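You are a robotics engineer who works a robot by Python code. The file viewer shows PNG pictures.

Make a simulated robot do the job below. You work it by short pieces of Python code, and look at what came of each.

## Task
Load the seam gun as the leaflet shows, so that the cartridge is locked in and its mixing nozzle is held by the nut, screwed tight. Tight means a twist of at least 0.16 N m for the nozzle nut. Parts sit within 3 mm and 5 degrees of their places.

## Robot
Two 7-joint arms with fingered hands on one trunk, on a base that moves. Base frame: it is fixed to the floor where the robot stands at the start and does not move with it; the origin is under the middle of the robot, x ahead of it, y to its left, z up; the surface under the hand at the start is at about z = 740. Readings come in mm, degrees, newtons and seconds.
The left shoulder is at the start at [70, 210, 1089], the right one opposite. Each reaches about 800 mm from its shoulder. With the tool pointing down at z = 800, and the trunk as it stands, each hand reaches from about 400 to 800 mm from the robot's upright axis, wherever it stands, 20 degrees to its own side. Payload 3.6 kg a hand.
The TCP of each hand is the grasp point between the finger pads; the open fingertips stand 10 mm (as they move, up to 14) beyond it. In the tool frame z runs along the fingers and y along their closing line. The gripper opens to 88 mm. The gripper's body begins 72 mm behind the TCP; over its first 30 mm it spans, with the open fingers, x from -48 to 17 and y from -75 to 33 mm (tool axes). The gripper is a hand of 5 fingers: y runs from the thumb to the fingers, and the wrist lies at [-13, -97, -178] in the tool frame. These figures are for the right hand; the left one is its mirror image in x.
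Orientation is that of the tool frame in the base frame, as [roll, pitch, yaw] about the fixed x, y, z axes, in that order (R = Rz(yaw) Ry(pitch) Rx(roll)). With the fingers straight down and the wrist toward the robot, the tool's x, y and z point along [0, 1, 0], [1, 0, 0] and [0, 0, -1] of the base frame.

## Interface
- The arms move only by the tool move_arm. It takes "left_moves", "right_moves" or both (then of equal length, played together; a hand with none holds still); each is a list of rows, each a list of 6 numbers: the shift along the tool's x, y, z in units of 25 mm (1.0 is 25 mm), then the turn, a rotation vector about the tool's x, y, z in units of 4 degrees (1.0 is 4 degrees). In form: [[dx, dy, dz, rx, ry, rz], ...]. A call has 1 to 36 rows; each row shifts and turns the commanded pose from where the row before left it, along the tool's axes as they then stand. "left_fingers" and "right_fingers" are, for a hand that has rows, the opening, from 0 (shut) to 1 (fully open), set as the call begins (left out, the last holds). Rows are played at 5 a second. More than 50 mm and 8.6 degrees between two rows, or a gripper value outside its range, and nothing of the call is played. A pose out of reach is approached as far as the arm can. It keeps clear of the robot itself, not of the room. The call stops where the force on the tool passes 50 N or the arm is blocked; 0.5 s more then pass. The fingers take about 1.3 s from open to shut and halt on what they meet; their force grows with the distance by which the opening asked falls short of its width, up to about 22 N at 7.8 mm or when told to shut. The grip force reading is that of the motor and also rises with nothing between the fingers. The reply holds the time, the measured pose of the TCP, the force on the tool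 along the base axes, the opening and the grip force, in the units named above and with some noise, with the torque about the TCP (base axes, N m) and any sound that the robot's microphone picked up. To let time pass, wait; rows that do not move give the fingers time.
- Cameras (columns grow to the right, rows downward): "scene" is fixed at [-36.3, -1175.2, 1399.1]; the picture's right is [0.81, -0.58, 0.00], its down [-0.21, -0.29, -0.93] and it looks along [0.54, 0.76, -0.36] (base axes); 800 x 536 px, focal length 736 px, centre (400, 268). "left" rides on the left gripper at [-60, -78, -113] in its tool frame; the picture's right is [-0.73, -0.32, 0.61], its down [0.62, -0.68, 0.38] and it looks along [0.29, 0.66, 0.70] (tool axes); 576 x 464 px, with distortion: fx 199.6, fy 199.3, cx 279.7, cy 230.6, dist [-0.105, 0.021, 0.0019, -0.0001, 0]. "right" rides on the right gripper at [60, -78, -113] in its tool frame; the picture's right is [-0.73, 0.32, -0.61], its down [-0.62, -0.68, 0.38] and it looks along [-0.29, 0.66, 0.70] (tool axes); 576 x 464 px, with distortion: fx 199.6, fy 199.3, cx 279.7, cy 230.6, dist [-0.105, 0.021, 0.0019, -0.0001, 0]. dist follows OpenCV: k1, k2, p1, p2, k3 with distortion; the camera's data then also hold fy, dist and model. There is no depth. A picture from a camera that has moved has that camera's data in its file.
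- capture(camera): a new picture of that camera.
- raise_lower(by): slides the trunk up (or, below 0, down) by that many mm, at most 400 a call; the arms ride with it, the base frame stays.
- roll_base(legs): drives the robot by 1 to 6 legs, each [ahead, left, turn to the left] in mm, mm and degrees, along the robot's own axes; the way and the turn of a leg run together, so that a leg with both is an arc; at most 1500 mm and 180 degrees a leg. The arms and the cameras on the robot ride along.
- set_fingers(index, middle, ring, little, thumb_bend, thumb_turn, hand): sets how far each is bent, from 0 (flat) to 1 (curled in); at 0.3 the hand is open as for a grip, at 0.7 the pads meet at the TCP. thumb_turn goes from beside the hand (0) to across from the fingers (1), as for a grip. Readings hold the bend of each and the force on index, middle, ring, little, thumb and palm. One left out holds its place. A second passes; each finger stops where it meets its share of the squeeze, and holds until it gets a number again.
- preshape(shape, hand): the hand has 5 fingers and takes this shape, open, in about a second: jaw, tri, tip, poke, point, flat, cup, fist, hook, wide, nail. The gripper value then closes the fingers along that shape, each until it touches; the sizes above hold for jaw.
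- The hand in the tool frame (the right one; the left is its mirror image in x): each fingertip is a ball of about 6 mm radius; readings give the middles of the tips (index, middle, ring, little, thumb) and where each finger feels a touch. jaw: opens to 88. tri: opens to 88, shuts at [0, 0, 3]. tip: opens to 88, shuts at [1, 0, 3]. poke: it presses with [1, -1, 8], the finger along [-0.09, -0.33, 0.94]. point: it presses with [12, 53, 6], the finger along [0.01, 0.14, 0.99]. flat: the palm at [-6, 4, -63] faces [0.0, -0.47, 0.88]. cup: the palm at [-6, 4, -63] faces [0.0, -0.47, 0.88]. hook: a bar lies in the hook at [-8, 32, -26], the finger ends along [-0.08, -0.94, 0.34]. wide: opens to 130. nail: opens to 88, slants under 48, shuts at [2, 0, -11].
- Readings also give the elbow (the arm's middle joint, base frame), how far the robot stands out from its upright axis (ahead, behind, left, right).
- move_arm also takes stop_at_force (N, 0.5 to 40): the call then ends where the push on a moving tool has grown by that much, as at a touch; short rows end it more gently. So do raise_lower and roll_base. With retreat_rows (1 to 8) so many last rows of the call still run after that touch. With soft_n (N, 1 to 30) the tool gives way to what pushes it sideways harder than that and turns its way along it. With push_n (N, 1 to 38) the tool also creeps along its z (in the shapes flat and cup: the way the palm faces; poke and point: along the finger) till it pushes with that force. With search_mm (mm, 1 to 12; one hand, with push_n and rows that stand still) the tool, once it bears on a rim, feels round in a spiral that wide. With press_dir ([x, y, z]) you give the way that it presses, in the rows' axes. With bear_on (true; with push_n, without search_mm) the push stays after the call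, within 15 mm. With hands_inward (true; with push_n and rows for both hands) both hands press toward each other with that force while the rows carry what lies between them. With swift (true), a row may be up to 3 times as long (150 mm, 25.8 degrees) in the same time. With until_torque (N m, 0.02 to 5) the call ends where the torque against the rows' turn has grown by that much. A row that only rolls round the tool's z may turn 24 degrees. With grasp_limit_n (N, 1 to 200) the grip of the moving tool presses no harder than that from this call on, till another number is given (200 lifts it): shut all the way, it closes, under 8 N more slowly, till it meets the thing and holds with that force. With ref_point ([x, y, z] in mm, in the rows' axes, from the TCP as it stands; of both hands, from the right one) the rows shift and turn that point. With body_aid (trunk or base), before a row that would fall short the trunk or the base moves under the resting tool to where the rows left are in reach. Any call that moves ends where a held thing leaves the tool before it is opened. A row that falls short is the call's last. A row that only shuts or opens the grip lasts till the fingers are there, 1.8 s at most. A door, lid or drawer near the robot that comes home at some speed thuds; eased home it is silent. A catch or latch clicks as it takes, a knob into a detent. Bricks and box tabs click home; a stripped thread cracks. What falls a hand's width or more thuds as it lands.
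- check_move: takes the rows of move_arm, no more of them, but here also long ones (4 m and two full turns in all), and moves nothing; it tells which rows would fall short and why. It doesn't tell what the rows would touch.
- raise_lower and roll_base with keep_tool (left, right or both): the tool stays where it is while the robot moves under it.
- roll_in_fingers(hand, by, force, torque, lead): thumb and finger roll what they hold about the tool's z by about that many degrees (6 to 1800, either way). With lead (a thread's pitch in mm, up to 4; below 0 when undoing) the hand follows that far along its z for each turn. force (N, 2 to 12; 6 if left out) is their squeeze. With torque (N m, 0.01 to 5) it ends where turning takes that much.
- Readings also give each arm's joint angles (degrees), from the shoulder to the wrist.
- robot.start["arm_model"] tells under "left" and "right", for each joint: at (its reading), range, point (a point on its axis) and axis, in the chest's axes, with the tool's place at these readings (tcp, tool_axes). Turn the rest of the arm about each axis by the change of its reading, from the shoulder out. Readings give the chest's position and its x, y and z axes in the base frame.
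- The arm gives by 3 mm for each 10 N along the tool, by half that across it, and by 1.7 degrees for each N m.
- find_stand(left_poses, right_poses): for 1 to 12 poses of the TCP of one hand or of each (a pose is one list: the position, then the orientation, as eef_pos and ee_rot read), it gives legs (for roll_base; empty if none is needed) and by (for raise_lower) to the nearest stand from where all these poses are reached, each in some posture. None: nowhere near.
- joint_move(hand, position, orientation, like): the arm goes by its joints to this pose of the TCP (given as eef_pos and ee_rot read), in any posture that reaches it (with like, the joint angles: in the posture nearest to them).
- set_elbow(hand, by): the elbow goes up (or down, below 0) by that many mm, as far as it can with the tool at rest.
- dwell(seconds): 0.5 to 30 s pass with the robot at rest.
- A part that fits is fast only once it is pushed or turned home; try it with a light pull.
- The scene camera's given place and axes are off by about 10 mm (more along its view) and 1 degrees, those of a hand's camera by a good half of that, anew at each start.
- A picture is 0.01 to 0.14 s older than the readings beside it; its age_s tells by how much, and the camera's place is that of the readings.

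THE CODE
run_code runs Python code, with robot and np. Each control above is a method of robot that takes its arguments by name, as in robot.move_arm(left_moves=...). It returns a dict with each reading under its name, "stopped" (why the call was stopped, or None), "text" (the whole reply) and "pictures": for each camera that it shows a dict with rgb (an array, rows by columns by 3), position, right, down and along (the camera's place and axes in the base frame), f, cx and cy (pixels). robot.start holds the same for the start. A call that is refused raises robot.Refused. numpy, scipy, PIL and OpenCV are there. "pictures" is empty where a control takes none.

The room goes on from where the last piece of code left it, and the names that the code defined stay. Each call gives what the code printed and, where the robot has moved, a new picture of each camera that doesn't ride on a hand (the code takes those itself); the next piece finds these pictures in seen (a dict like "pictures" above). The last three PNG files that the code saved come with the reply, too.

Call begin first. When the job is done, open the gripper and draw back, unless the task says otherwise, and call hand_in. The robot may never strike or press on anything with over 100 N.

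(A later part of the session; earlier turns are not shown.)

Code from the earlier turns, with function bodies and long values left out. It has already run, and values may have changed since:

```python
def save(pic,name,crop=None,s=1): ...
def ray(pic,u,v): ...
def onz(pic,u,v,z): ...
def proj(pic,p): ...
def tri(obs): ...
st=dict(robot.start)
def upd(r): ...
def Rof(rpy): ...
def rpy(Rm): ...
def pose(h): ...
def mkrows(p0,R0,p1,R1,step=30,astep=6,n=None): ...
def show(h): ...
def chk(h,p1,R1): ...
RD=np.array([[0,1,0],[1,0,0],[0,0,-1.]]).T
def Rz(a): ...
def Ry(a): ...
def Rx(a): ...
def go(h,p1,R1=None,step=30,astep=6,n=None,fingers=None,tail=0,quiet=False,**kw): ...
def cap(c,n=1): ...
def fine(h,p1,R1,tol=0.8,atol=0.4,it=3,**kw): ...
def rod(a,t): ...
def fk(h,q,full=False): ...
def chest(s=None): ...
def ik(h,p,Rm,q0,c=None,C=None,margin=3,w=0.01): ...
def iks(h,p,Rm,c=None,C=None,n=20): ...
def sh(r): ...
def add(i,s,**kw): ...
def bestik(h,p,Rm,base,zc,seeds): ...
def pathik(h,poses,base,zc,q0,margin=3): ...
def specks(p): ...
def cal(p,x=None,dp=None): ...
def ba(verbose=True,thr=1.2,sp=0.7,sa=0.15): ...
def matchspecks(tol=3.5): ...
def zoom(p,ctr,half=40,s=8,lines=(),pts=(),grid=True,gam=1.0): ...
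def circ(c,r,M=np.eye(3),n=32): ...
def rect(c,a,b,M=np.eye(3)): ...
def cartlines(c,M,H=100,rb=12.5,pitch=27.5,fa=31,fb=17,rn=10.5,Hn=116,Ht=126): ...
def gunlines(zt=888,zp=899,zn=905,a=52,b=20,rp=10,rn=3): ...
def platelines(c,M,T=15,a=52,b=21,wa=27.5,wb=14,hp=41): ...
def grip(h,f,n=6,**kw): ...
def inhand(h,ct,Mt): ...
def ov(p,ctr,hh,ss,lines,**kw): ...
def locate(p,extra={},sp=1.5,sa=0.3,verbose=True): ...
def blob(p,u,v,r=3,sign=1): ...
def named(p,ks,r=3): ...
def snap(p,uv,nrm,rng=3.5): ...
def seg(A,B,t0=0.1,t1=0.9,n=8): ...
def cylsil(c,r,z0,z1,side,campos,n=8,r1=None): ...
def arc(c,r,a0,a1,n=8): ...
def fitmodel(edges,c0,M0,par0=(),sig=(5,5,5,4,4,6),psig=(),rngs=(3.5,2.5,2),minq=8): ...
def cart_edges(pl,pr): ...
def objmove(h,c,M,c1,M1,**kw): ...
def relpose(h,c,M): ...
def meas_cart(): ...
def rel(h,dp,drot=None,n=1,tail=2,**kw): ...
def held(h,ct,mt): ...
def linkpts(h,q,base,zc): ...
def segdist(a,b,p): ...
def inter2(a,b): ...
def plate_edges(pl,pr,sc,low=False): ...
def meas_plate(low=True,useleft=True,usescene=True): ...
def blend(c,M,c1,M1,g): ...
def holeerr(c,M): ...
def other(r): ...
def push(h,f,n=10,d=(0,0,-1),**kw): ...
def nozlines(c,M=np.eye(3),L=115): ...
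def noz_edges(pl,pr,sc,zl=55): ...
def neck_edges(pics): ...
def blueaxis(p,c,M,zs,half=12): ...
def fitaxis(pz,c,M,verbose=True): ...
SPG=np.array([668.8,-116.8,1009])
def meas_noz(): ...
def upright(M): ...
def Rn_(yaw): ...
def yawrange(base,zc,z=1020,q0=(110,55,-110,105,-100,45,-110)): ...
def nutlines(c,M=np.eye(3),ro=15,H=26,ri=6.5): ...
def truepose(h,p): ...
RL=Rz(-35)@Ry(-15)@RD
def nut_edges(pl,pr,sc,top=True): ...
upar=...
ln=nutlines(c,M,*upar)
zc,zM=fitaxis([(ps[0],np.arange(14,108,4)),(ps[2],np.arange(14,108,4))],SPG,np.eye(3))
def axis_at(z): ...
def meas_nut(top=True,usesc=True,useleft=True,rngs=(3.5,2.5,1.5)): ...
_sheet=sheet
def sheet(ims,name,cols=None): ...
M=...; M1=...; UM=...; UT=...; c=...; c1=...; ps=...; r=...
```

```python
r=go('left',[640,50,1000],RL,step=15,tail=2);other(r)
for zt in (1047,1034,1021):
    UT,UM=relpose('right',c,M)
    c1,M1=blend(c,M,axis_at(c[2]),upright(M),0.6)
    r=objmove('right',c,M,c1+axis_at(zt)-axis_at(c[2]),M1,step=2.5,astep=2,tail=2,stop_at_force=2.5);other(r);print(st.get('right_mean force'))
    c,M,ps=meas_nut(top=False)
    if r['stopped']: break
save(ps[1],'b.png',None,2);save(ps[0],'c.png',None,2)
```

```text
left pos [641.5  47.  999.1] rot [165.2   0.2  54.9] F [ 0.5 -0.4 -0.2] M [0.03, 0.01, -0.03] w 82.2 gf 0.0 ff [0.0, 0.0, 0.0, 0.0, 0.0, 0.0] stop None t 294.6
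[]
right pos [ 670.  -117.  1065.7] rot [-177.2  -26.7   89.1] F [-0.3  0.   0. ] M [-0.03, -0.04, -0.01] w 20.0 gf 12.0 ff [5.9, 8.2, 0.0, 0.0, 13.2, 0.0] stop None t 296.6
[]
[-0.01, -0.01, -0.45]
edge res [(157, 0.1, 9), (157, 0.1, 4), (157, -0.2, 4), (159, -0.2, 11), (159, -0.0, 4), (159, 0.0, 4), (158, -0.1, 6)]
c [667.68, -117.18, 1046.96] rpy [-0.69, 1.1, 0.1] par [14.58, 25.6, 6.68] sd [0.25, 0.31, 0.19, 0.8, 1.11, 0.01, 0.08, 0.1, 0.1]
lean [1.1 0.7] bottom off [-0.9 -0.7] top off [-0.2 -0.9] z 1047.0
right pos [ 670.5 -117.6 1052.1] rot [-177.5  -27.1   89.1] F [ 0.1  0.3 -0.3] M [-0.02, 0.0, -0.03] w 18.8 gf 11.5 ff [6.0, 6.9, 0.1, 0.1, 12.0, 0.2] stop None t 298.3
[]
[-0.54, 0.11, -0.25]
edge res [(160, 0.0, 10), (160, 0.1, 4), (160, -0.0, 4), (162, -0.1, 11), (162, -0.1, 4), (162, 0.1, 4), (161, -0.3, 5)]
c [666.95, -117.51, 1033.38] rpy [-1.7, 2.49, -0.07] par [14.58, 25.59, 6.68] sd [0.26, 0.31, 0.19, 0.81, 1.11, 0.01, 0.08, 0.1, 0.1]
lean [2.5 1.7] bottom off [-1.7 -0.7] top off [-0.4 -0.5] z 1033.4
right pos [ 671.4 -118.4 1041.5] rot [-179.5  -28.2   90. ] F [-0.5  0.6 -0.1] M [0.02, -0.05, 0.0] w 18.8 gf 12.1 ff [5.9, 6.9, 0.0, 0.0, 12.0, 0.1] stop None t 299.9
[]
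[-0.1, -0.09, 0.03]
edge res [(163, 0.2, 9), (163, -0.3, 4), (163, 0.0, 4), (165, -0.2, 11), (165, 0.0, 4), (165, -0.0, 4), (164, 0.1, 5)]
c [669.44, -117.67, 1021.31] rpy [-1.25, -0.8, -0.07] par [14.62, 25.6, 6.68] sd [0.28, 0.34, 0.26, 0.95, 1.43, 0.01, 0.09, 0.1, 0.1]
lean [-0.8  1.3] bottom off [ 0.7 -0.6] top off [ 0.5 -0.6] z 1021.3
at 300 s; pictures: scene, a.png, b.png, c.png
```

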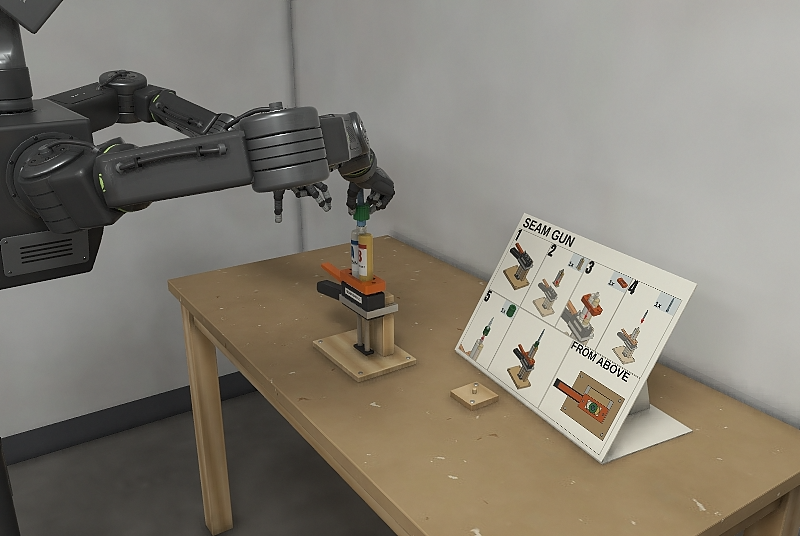

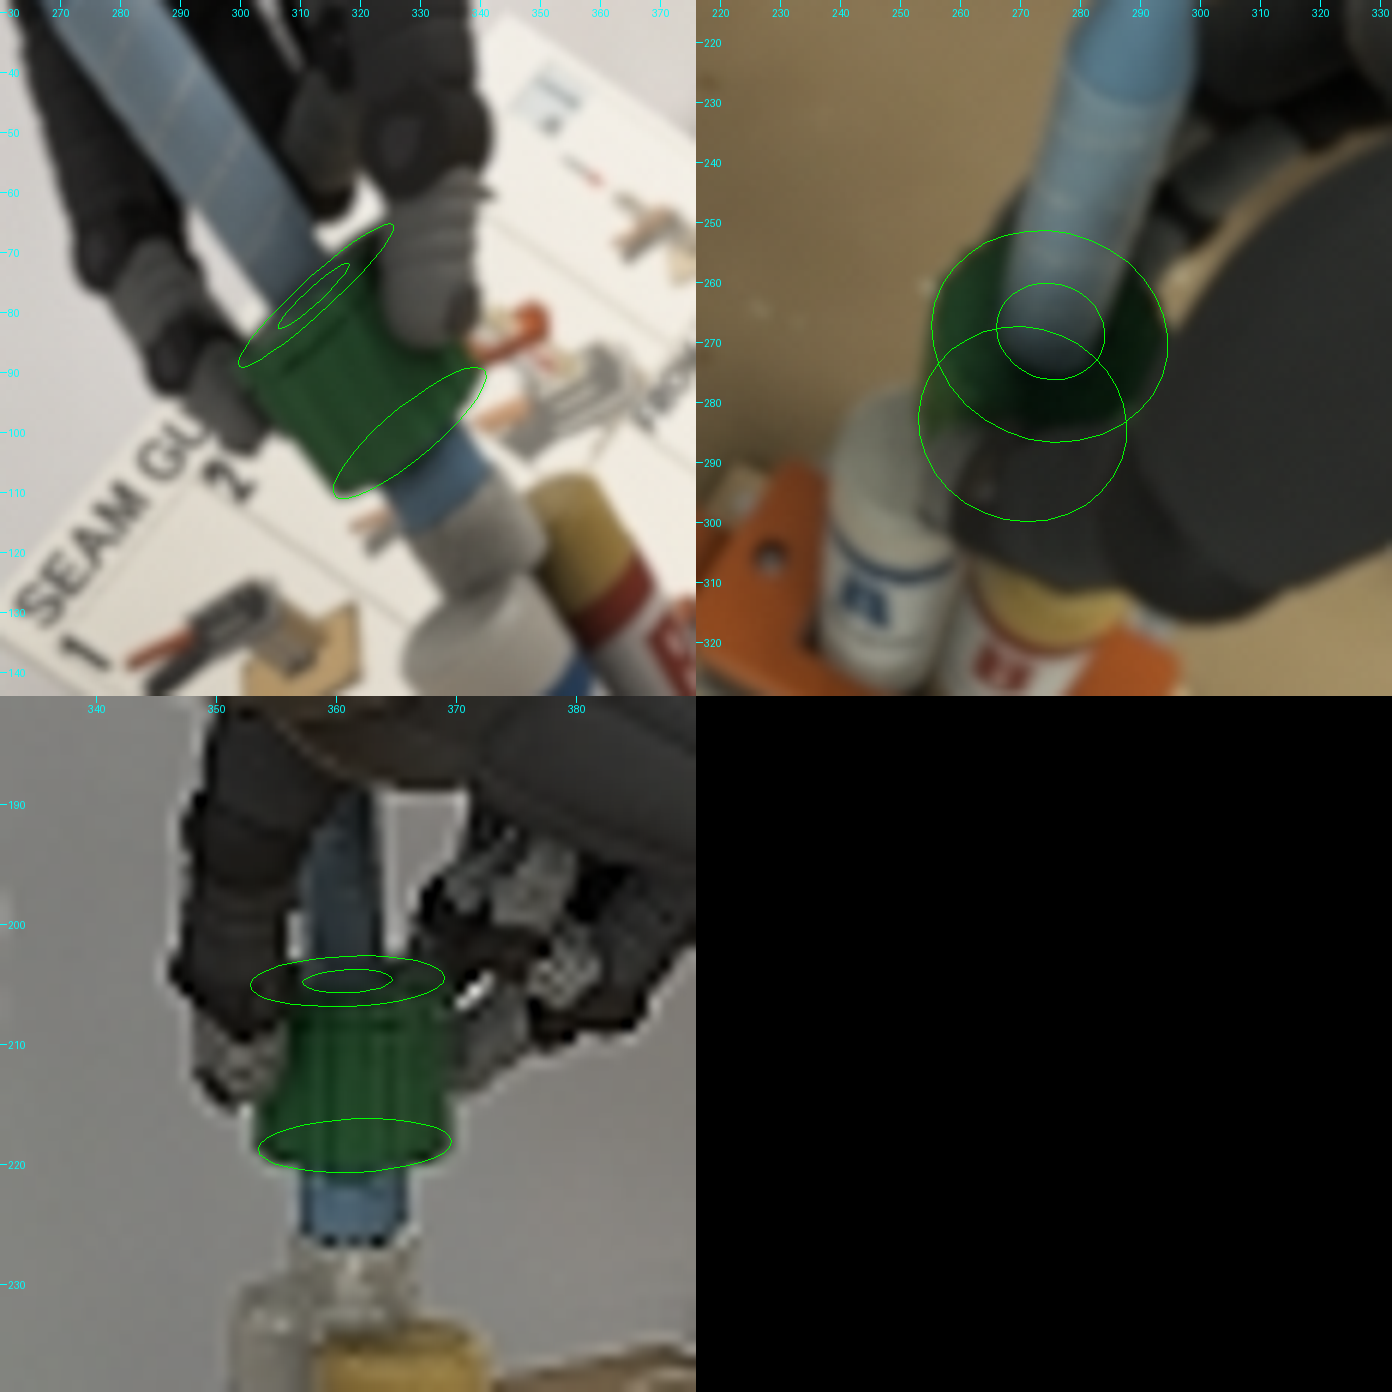

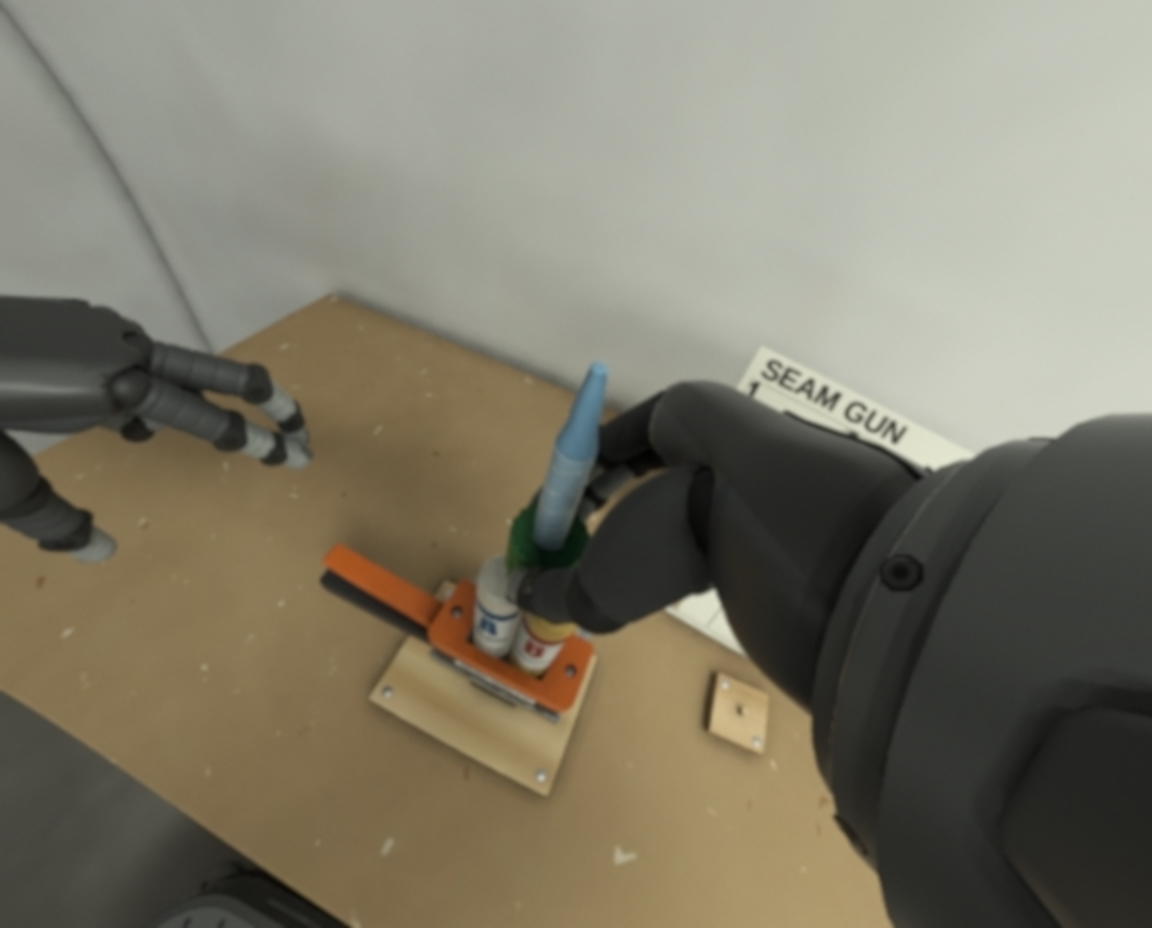

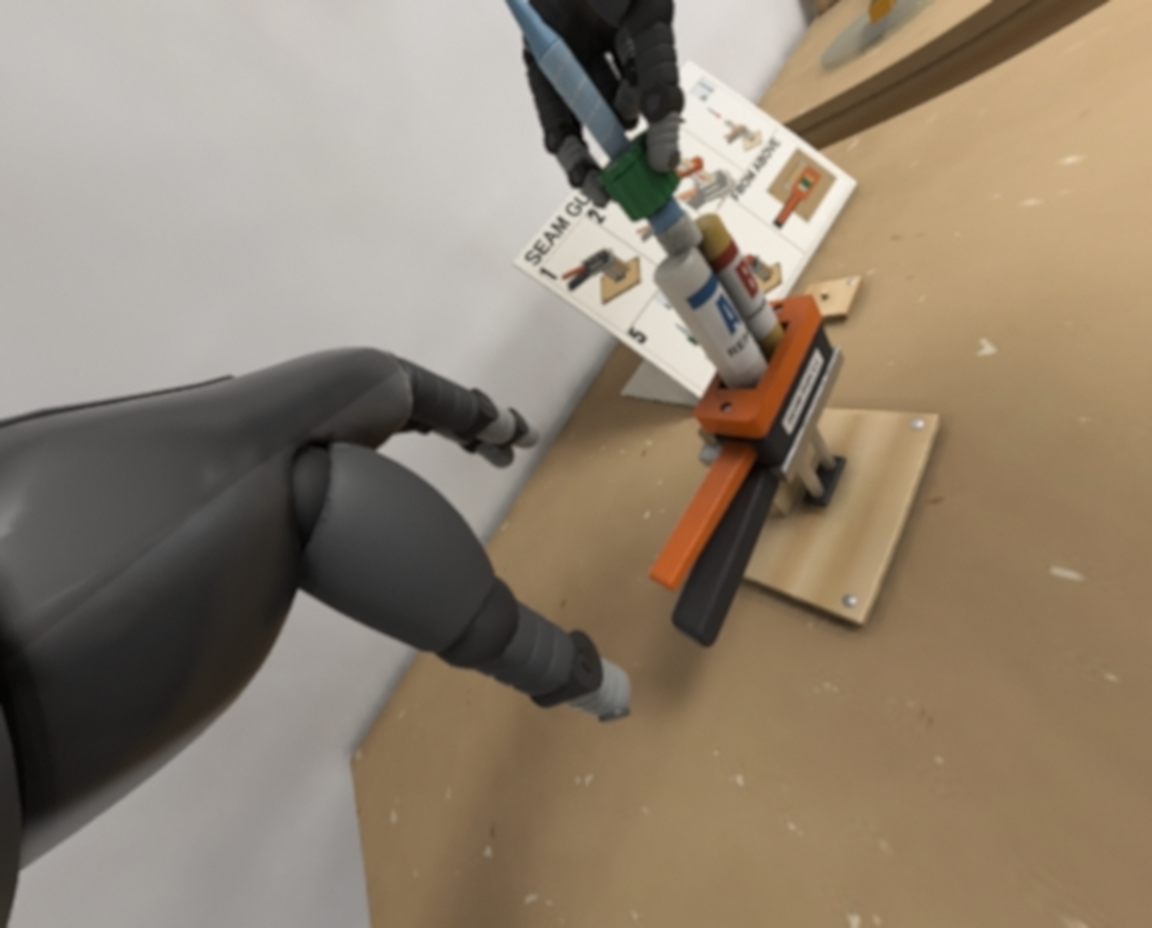

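```python
r=go('left',[645,105,985],Rz(-42)@Ry(-15)@RD,step=15,tail=1);other(r)
UT,UM=relpose('right',c,M)
c1,M1=blend(c,M,axis_at(c[2]),upright(M),0.5)
r=objmove('right',c,M,c1-[0,0,7],Rz(18)@M1,step=2.5,astep=2,tail=2,stop_at_force=2.5);other(r);print(st.get('right_mean force'),st['right_joint angles'])
UT,UM=UT,UM
c,M,ps=meas_nut(top=False)
```

```text
left pos [645.2 107.5 983.9] rot [165.   -0.4  48.4] F [-0.1  0.6 -0.1] M [0.02, -0.03, -0.02] w 82.2 gf 0.0 ff [0.0, 0.0, 0.1, 0.0, 0.0, 0.0] stop None t 301.9
[]
right pos [ 671.4 -115.6 1032.2] rot [-179.4  -28.9  107.8] F [0.9 0.3 0.4] M [0.0, -0.02, 0.01] w 18.7 gf 12.2 ff [5.9, 6.9, 0.1, 0.0, 12.3, 0.0] stop None t 304.4
[]
[-0.03, -0.29, -0.37] [104.0, 53.0, -106.1, 97.0, -72.5, 39.6, -150.8]
edge res [(166, -0.1, 7), (166, 0.0, 4), (166, -0.1, 4), (168, -0.5, 9), (168, -0.2, 4), (168, 0.2, 4), (167, -0.3, 6)]
c [669.27, -116.34, 1012.38] rpy [1.87, -0.79, 17.74] par [14.63, 25.6, 6.68] sd [0.27, 0.44, 0.22, 1.13, 1.14, 0.01, 0.09, 0.1, 0.1]
lean [-0.2 -2. ] bottom off [0.5 1. ] top off [ 0.6 -0.5] z 1012.4
at 304 s; pictures: scene, a.png
```

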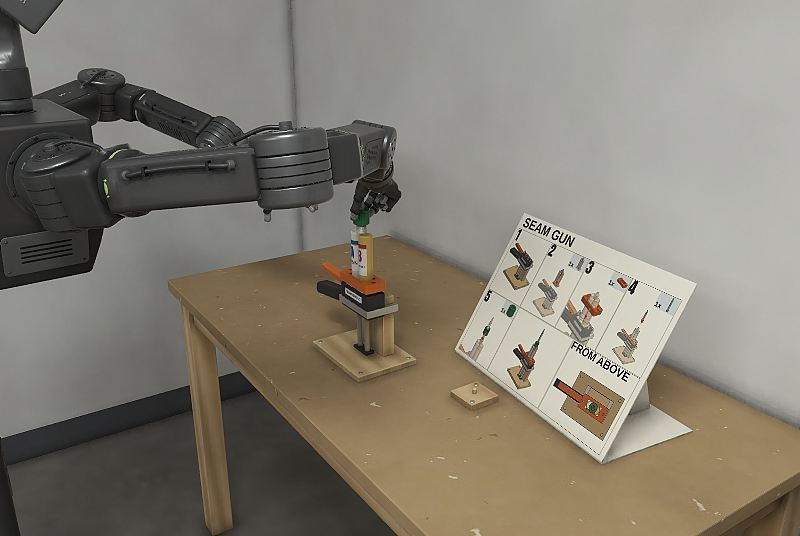

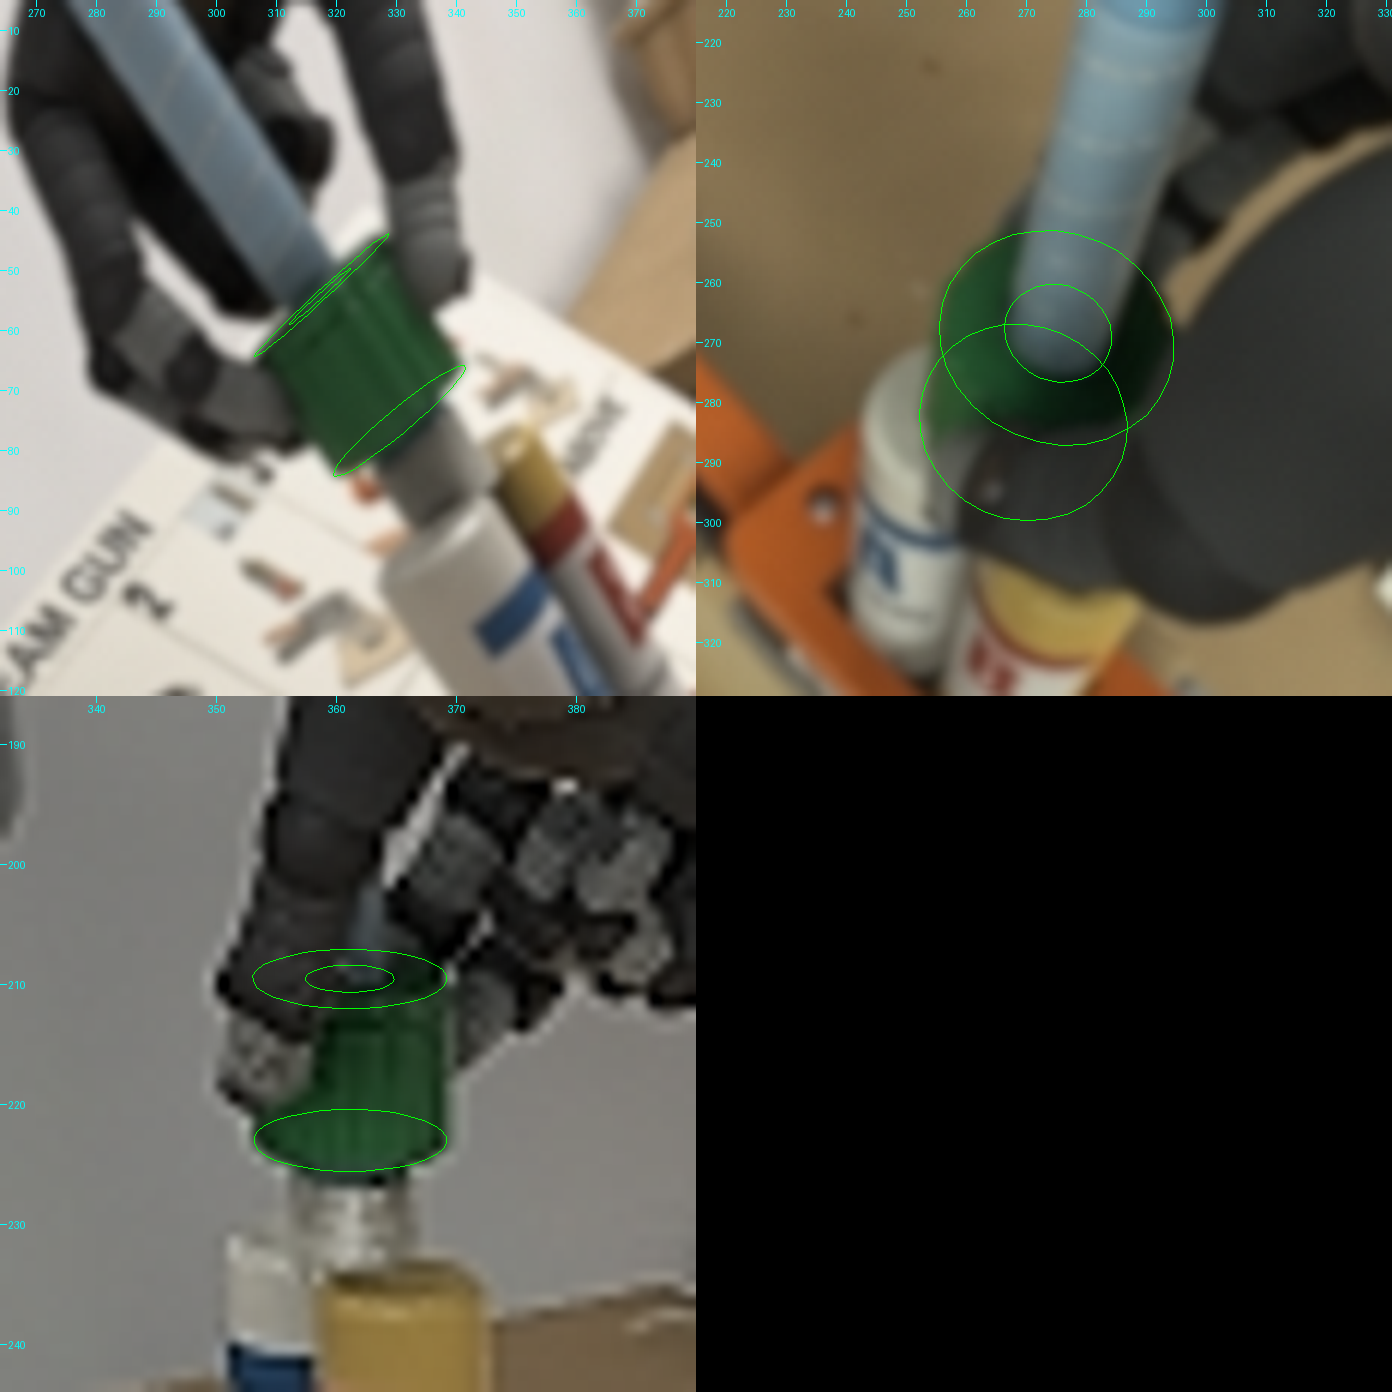

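```python
NA=np.array([668.8,-116.9])
UT,UM=relpose('right',c,M)
c1,M1=blend(c,M,np.r_[NA,c[2]],upright(M),0.6)
r=objmove('right',c,M,c1-[0,0,1.5],M1,n=2,tail=2,stop_at_force=2.5);other(r)
c,M,ps=meas_nut(top=False)
UT,UM=relpose('right',c,M)
r=rel('right',np.r_[0.4*(NA-c[:2]),-14],n=16,stop_at_force=3);other(r)
c,M,ps=meas_nut(top=False)
```

```text
right pos [ 671.  -115.7 1031.7] rot [-178.7  -28.   107.4] F [-0.3  0.2  0. ] M [-0.01, 0.0, 0.01] w 18.7 gf 11.9 ff [5.9, 6.9, 0.0, 0.0, 12.1, 0.0] stop None t 305.4
[]
edge res [(169, 0.2, 5), (169, 0.0, 4), (169, -0.2, 4), (171, -0.1, 11), (171, -0.2, 4), (171, 0.1, 4), (170, -0.1, 6)]
c [669.09, -116.93, 1011.17] rpy [-0.24, -4.07, 17.73] par [14.59, 25.6, 6.68] sd [0.27, 0.45, 0.27, 1.23, 1.28, 0.01, 0.09, 0.1, 0.1]
lean [-3.9 -1. ] bottom off [0.3 0.4] top off [-1.3 -0.6] z 1011.2
right pos [ 671.4 -116.2 1024.3] rot [-178.7  -28.   107.4] F [ 0.  -1.4  1.2] M [-0.01, -0.01, -0.05] w 19.3 gf 11.9 ff [5.6, 6.9, 0.0, 0.0, 13.0, 0.0] stop stopped in row 12 (right hand): the force on the tool changed by as much as was asked; the commanded pose now lies on the row's line, as far along as the tool got t 308.4
["stopped in row 12 (right hand): the force on the tool changed by as much as was asked; the commanded pose now lies on the row's line, as far along as the tool got"]
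edge res [(172, 0.1, 11), (172, 0.1, 4), (172, -0.2, 4), (174, -0.2, 11), (174, -0.1, 4), (174, 0.4, 3), (173, -0.4, 7)]
c [669.14, -116.87, 1005.04] rpy [0.39, -1.39, 17.7] par [14.6, 25.6, 6.68] sd [0.26, 0.42, 0.2, 1.04, 1.14, 0.01, 0.09, 0.1, 0.1]
lean [-1.2 -0.8] bottom off [0.3 0.6] top off [-0.1 -0.3] z 1005.0
at 308 s; pictures: scene, a.png
```

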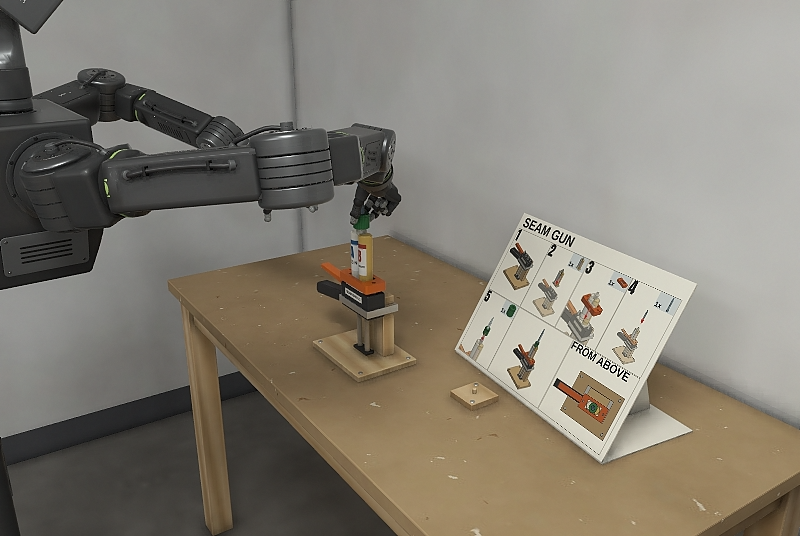

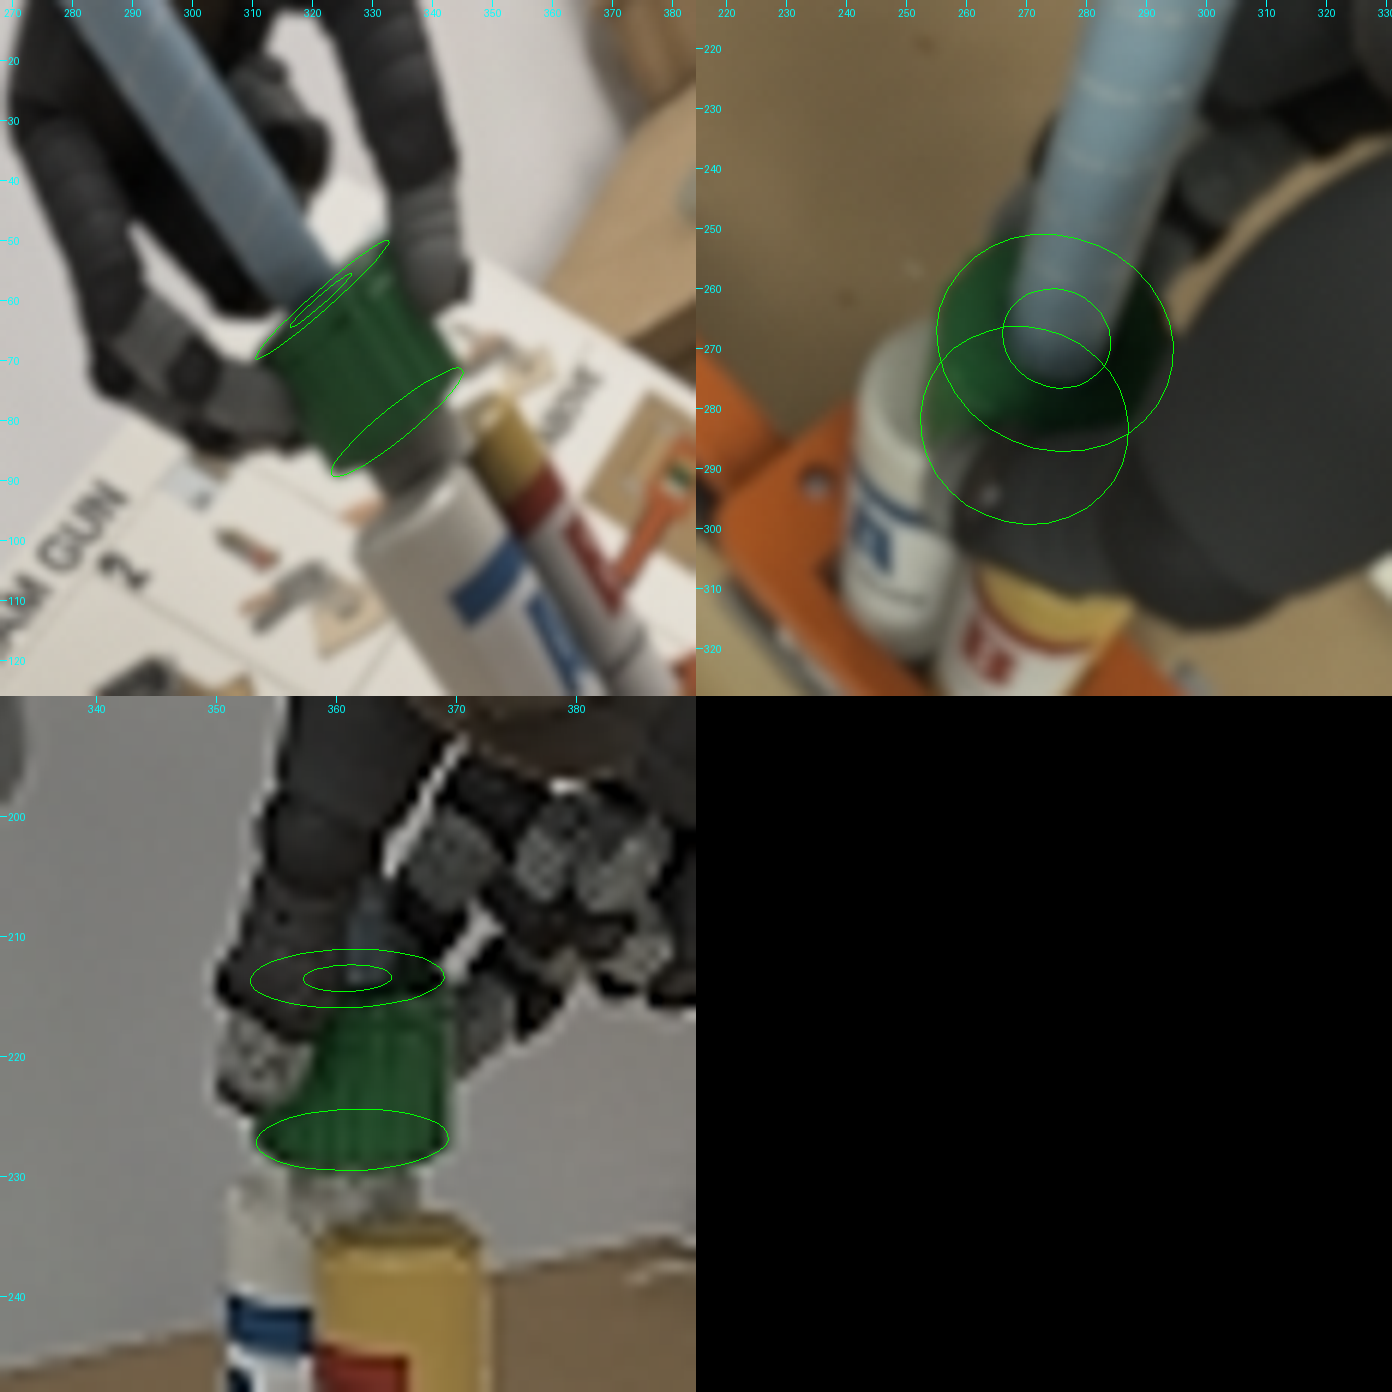

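```python
NA=np.array([668.9,-116.9])
def turn(deg,ref,step=4,**kw):
    p0,R0=pose('right');n=int(np.ceil(abs(deg)/step));up=R0.T@np.array([0,0,1.])
    row=[0,0,0]+[float(x) for x in up*deg/n/4]
    if 'push_n' in kw: kw['press_dir']=[float(x) for x in -up]
    y0=st['right_ee_rot'][2]
    r=upd(robot.move_arm(right_moves=[row]*n,ref_point=[float(x) for x in ref],**kw))
    show('right');other(r);return r
def axisref(p):
    p0,R0=truepose('right',p);return R0.T@(np.r_[NA,p0[2]-3]-p0)
ref=axisref(ps[1]);print(ref)
r=turn(-40,ref,push_n=3,until_torque=0.1)
print(st['right_touch'],st['right_joint angles'])
UT,UM=UT,UM
c,M,ps=meas_nut(top=False)
```

```text
[-1.1 -1.9  2.9]
right pos [ 668.8 -117.1 1023.4] rot [-178.5  -27.6   67.3] F [1.1 0.8 3.1] M [-0.01, -0.02, 0.01] w 19.6 gf 12.9 ff [5.8, 7.7, 0.0, 0.0, 12.6, 0.0] stop None t 311.0
[]
[[8.6, 11.8, 2.3], [-6.9, 13.1, 2.7], None, None, [2.4, -15.7, 1.8]] [109.9, 50.6, -112.4, 114.2, -121.9, 54.6, -71.2]
edge res [(175, 0.1, 10), (175, 0.2, 4), (175, -0.2, 4), (177, -0.2, 11), (177, -0.1, 4), (177, 0.1, 4), (176, 0.1, 7)]
c [668.5, -116.7, 1004.69] rpy [1.03, -1.04, -22.32] par [14.56, 25.58, 6.68] sd [0.24, 0.39, 0.23, 0.96, 1.23, 0.01, 0.09, 0.1, 0.1]
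lean [-1.4 -0.6] bottom off [-0.3  0.8] top off [-0.8 -0. ] z 1004.7
at 311 s; pictures: scene, a.png
```

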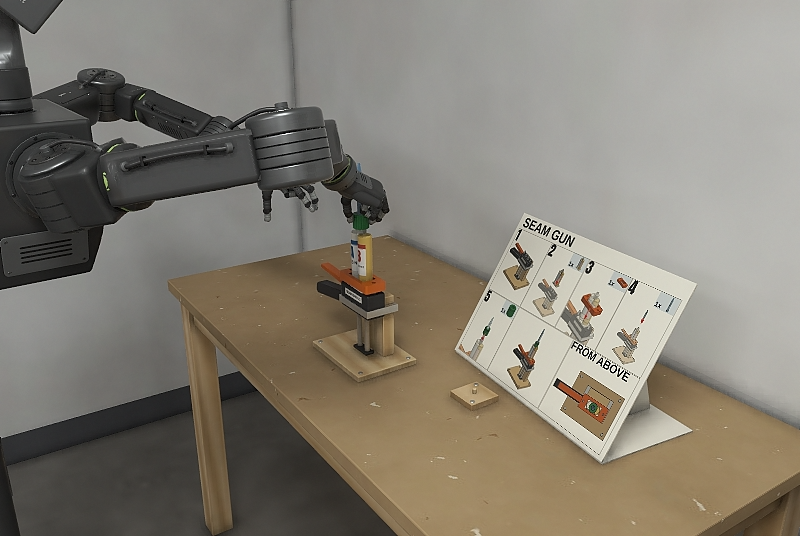

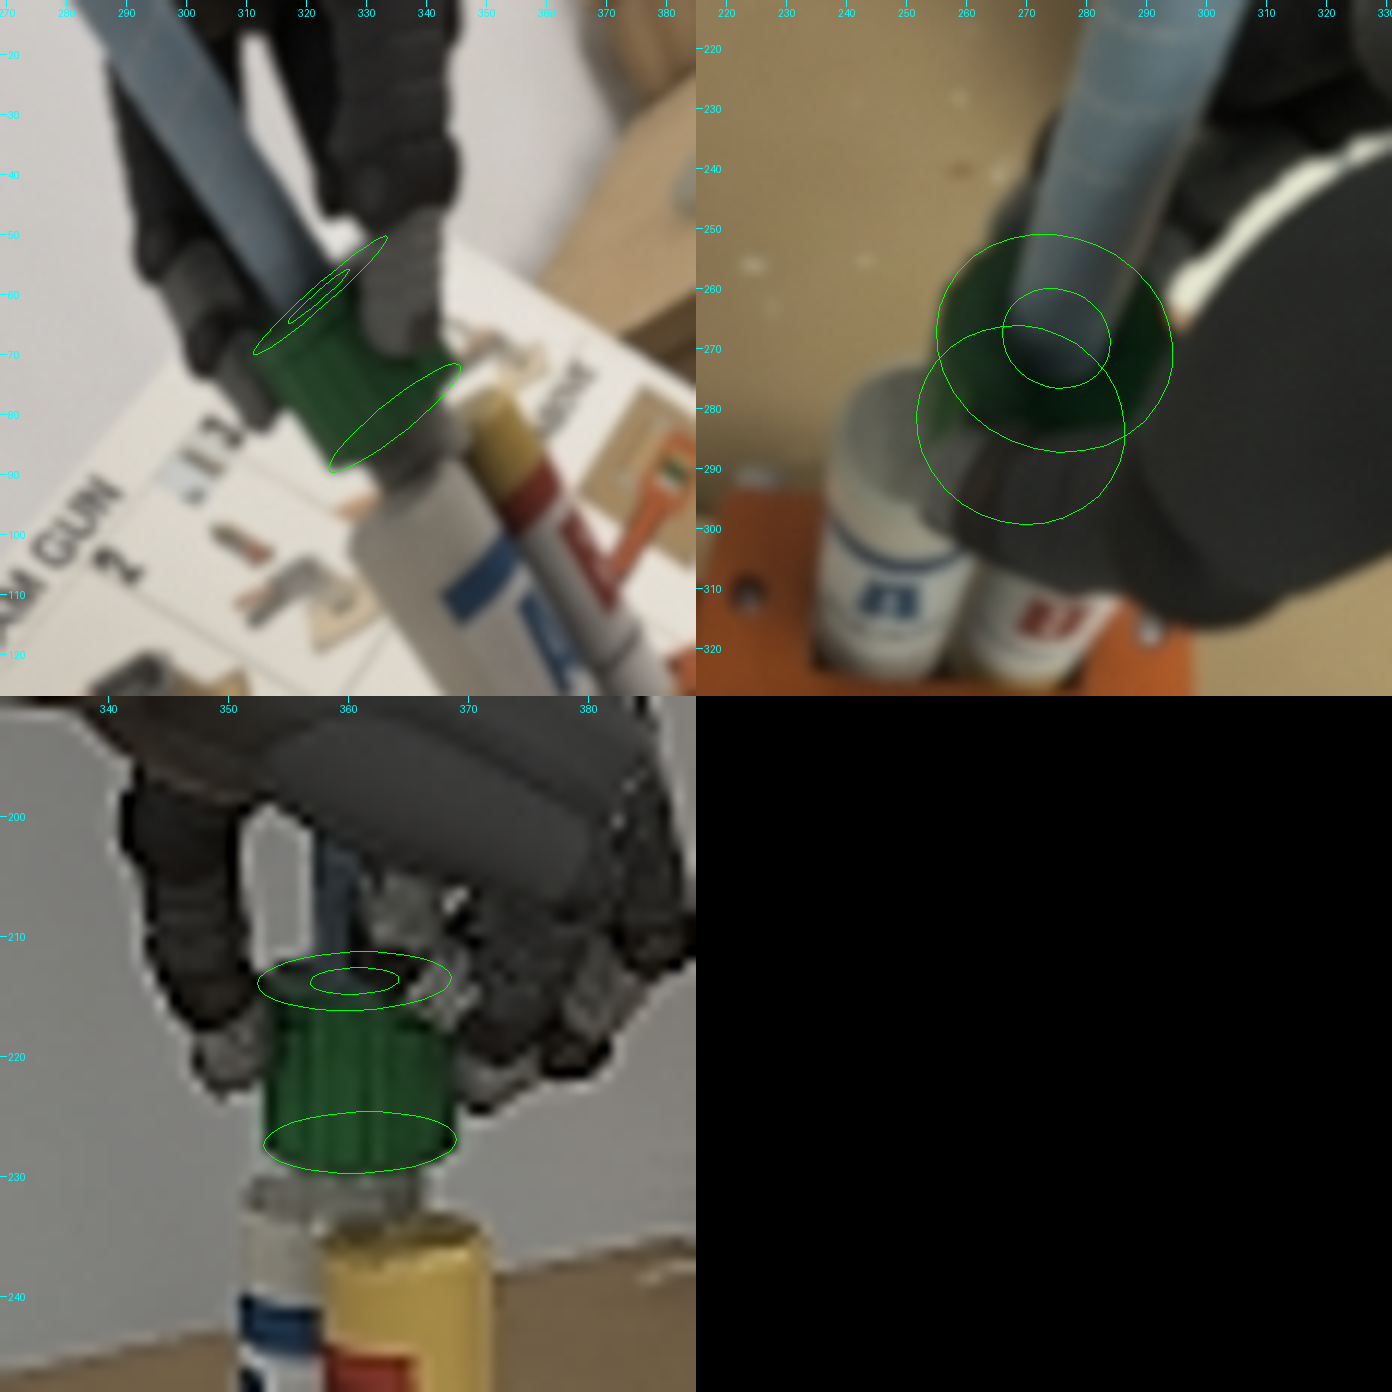

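```python
r=turn(-46,ref,push_n=3,until_torque=0.1)
print(st['right_touch'],st['right_joint angles'],st['right_elbow'])
c,M,ps=meas_nut(top=False)
r=grip('right',0.5,5)
UT,UM=relpose('right',c,M)
c,M,ps=meas_nut(top=False)
save(ps[0],'b.png',None,2)
```

```text
right pos [ 669.  -117.8 1022.8] rot [-178.7  -27.8   21.4] F [0.6 0.5 3.7] M [-0.01, -0.01, 0.06] w 19.8 gf 11.5 ff [6.2, 7.4, 0.1, 0.0, 13.1, 0.0] stop None t 314.0
[]
[[5.6, 11.6, 2.7], [-7.8, 13.2, 3.1], None, None, [-0.3, -16.5, 1.3]] [119.4, 28.5, -123.6, 110.2, -113.3, 82.2, -19.9] [420.6, -311.9, 1290.7]
edge res [(178, 0.2, 11), (178, 0.1, 4), (178, -0.1, 4), (180, -0.2, 11), (180, 0.1, 4), (180, 0.1, 4), (179, -0.2, 5)]
c [668.01, -116.47, 1004.35] rpy [0.39, 0.69, -68.28] par [14.58, 25.59, 6.68] sd [0.28, 0.47, 0.24, 1.2, 1.04, 0.01, 0.09, 0.1, 0.1]
lean [-0.1 -0.8] bottom off [-0.8  1. ] top off [-0.7  0.1] z 1004.4
right pos [ 668.1 -118.1 1021.9] rot [-178.6  -27.7   21.3] F [-0.5  1.   0. ] M [0.0, 0.01, 0.01] w 44.2 gf 0.2 ff [0.0, 0.0, 0.0, 0.0, 0.0, 0.0] stop None t 316.2
[[7.8, 26.9, 3.0], [-8.4, 26.9, 2.4], [-21.1, -5.7, -45.8], [-29.7, -5.8, -52.4], [-0.3, -28.3, 3.0]]
edge res [(181, 0.1, 10), (181, 0.2, 4), (181, -0.2, 4), (183, -0.1, 11), (183, -0.0, 4), (183, 0.1, 4), (182, -0.1, 7)]
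c [668.86, -116.89, 1004.24] rpy [-0.05, 0.26, -68.29] par [14.55, 25.59, 6.68] sd [0.24, 0.38, 0.23, 1.1, 0.98, 0.01, 0.09, 0.1, 0.1]
lean [ 0.1 -0.2] bottom off [0.  0.6] top off [ 0.3 -0.1] z 1004.2
at 316 s; pictures: scene, a.png, b.png
```

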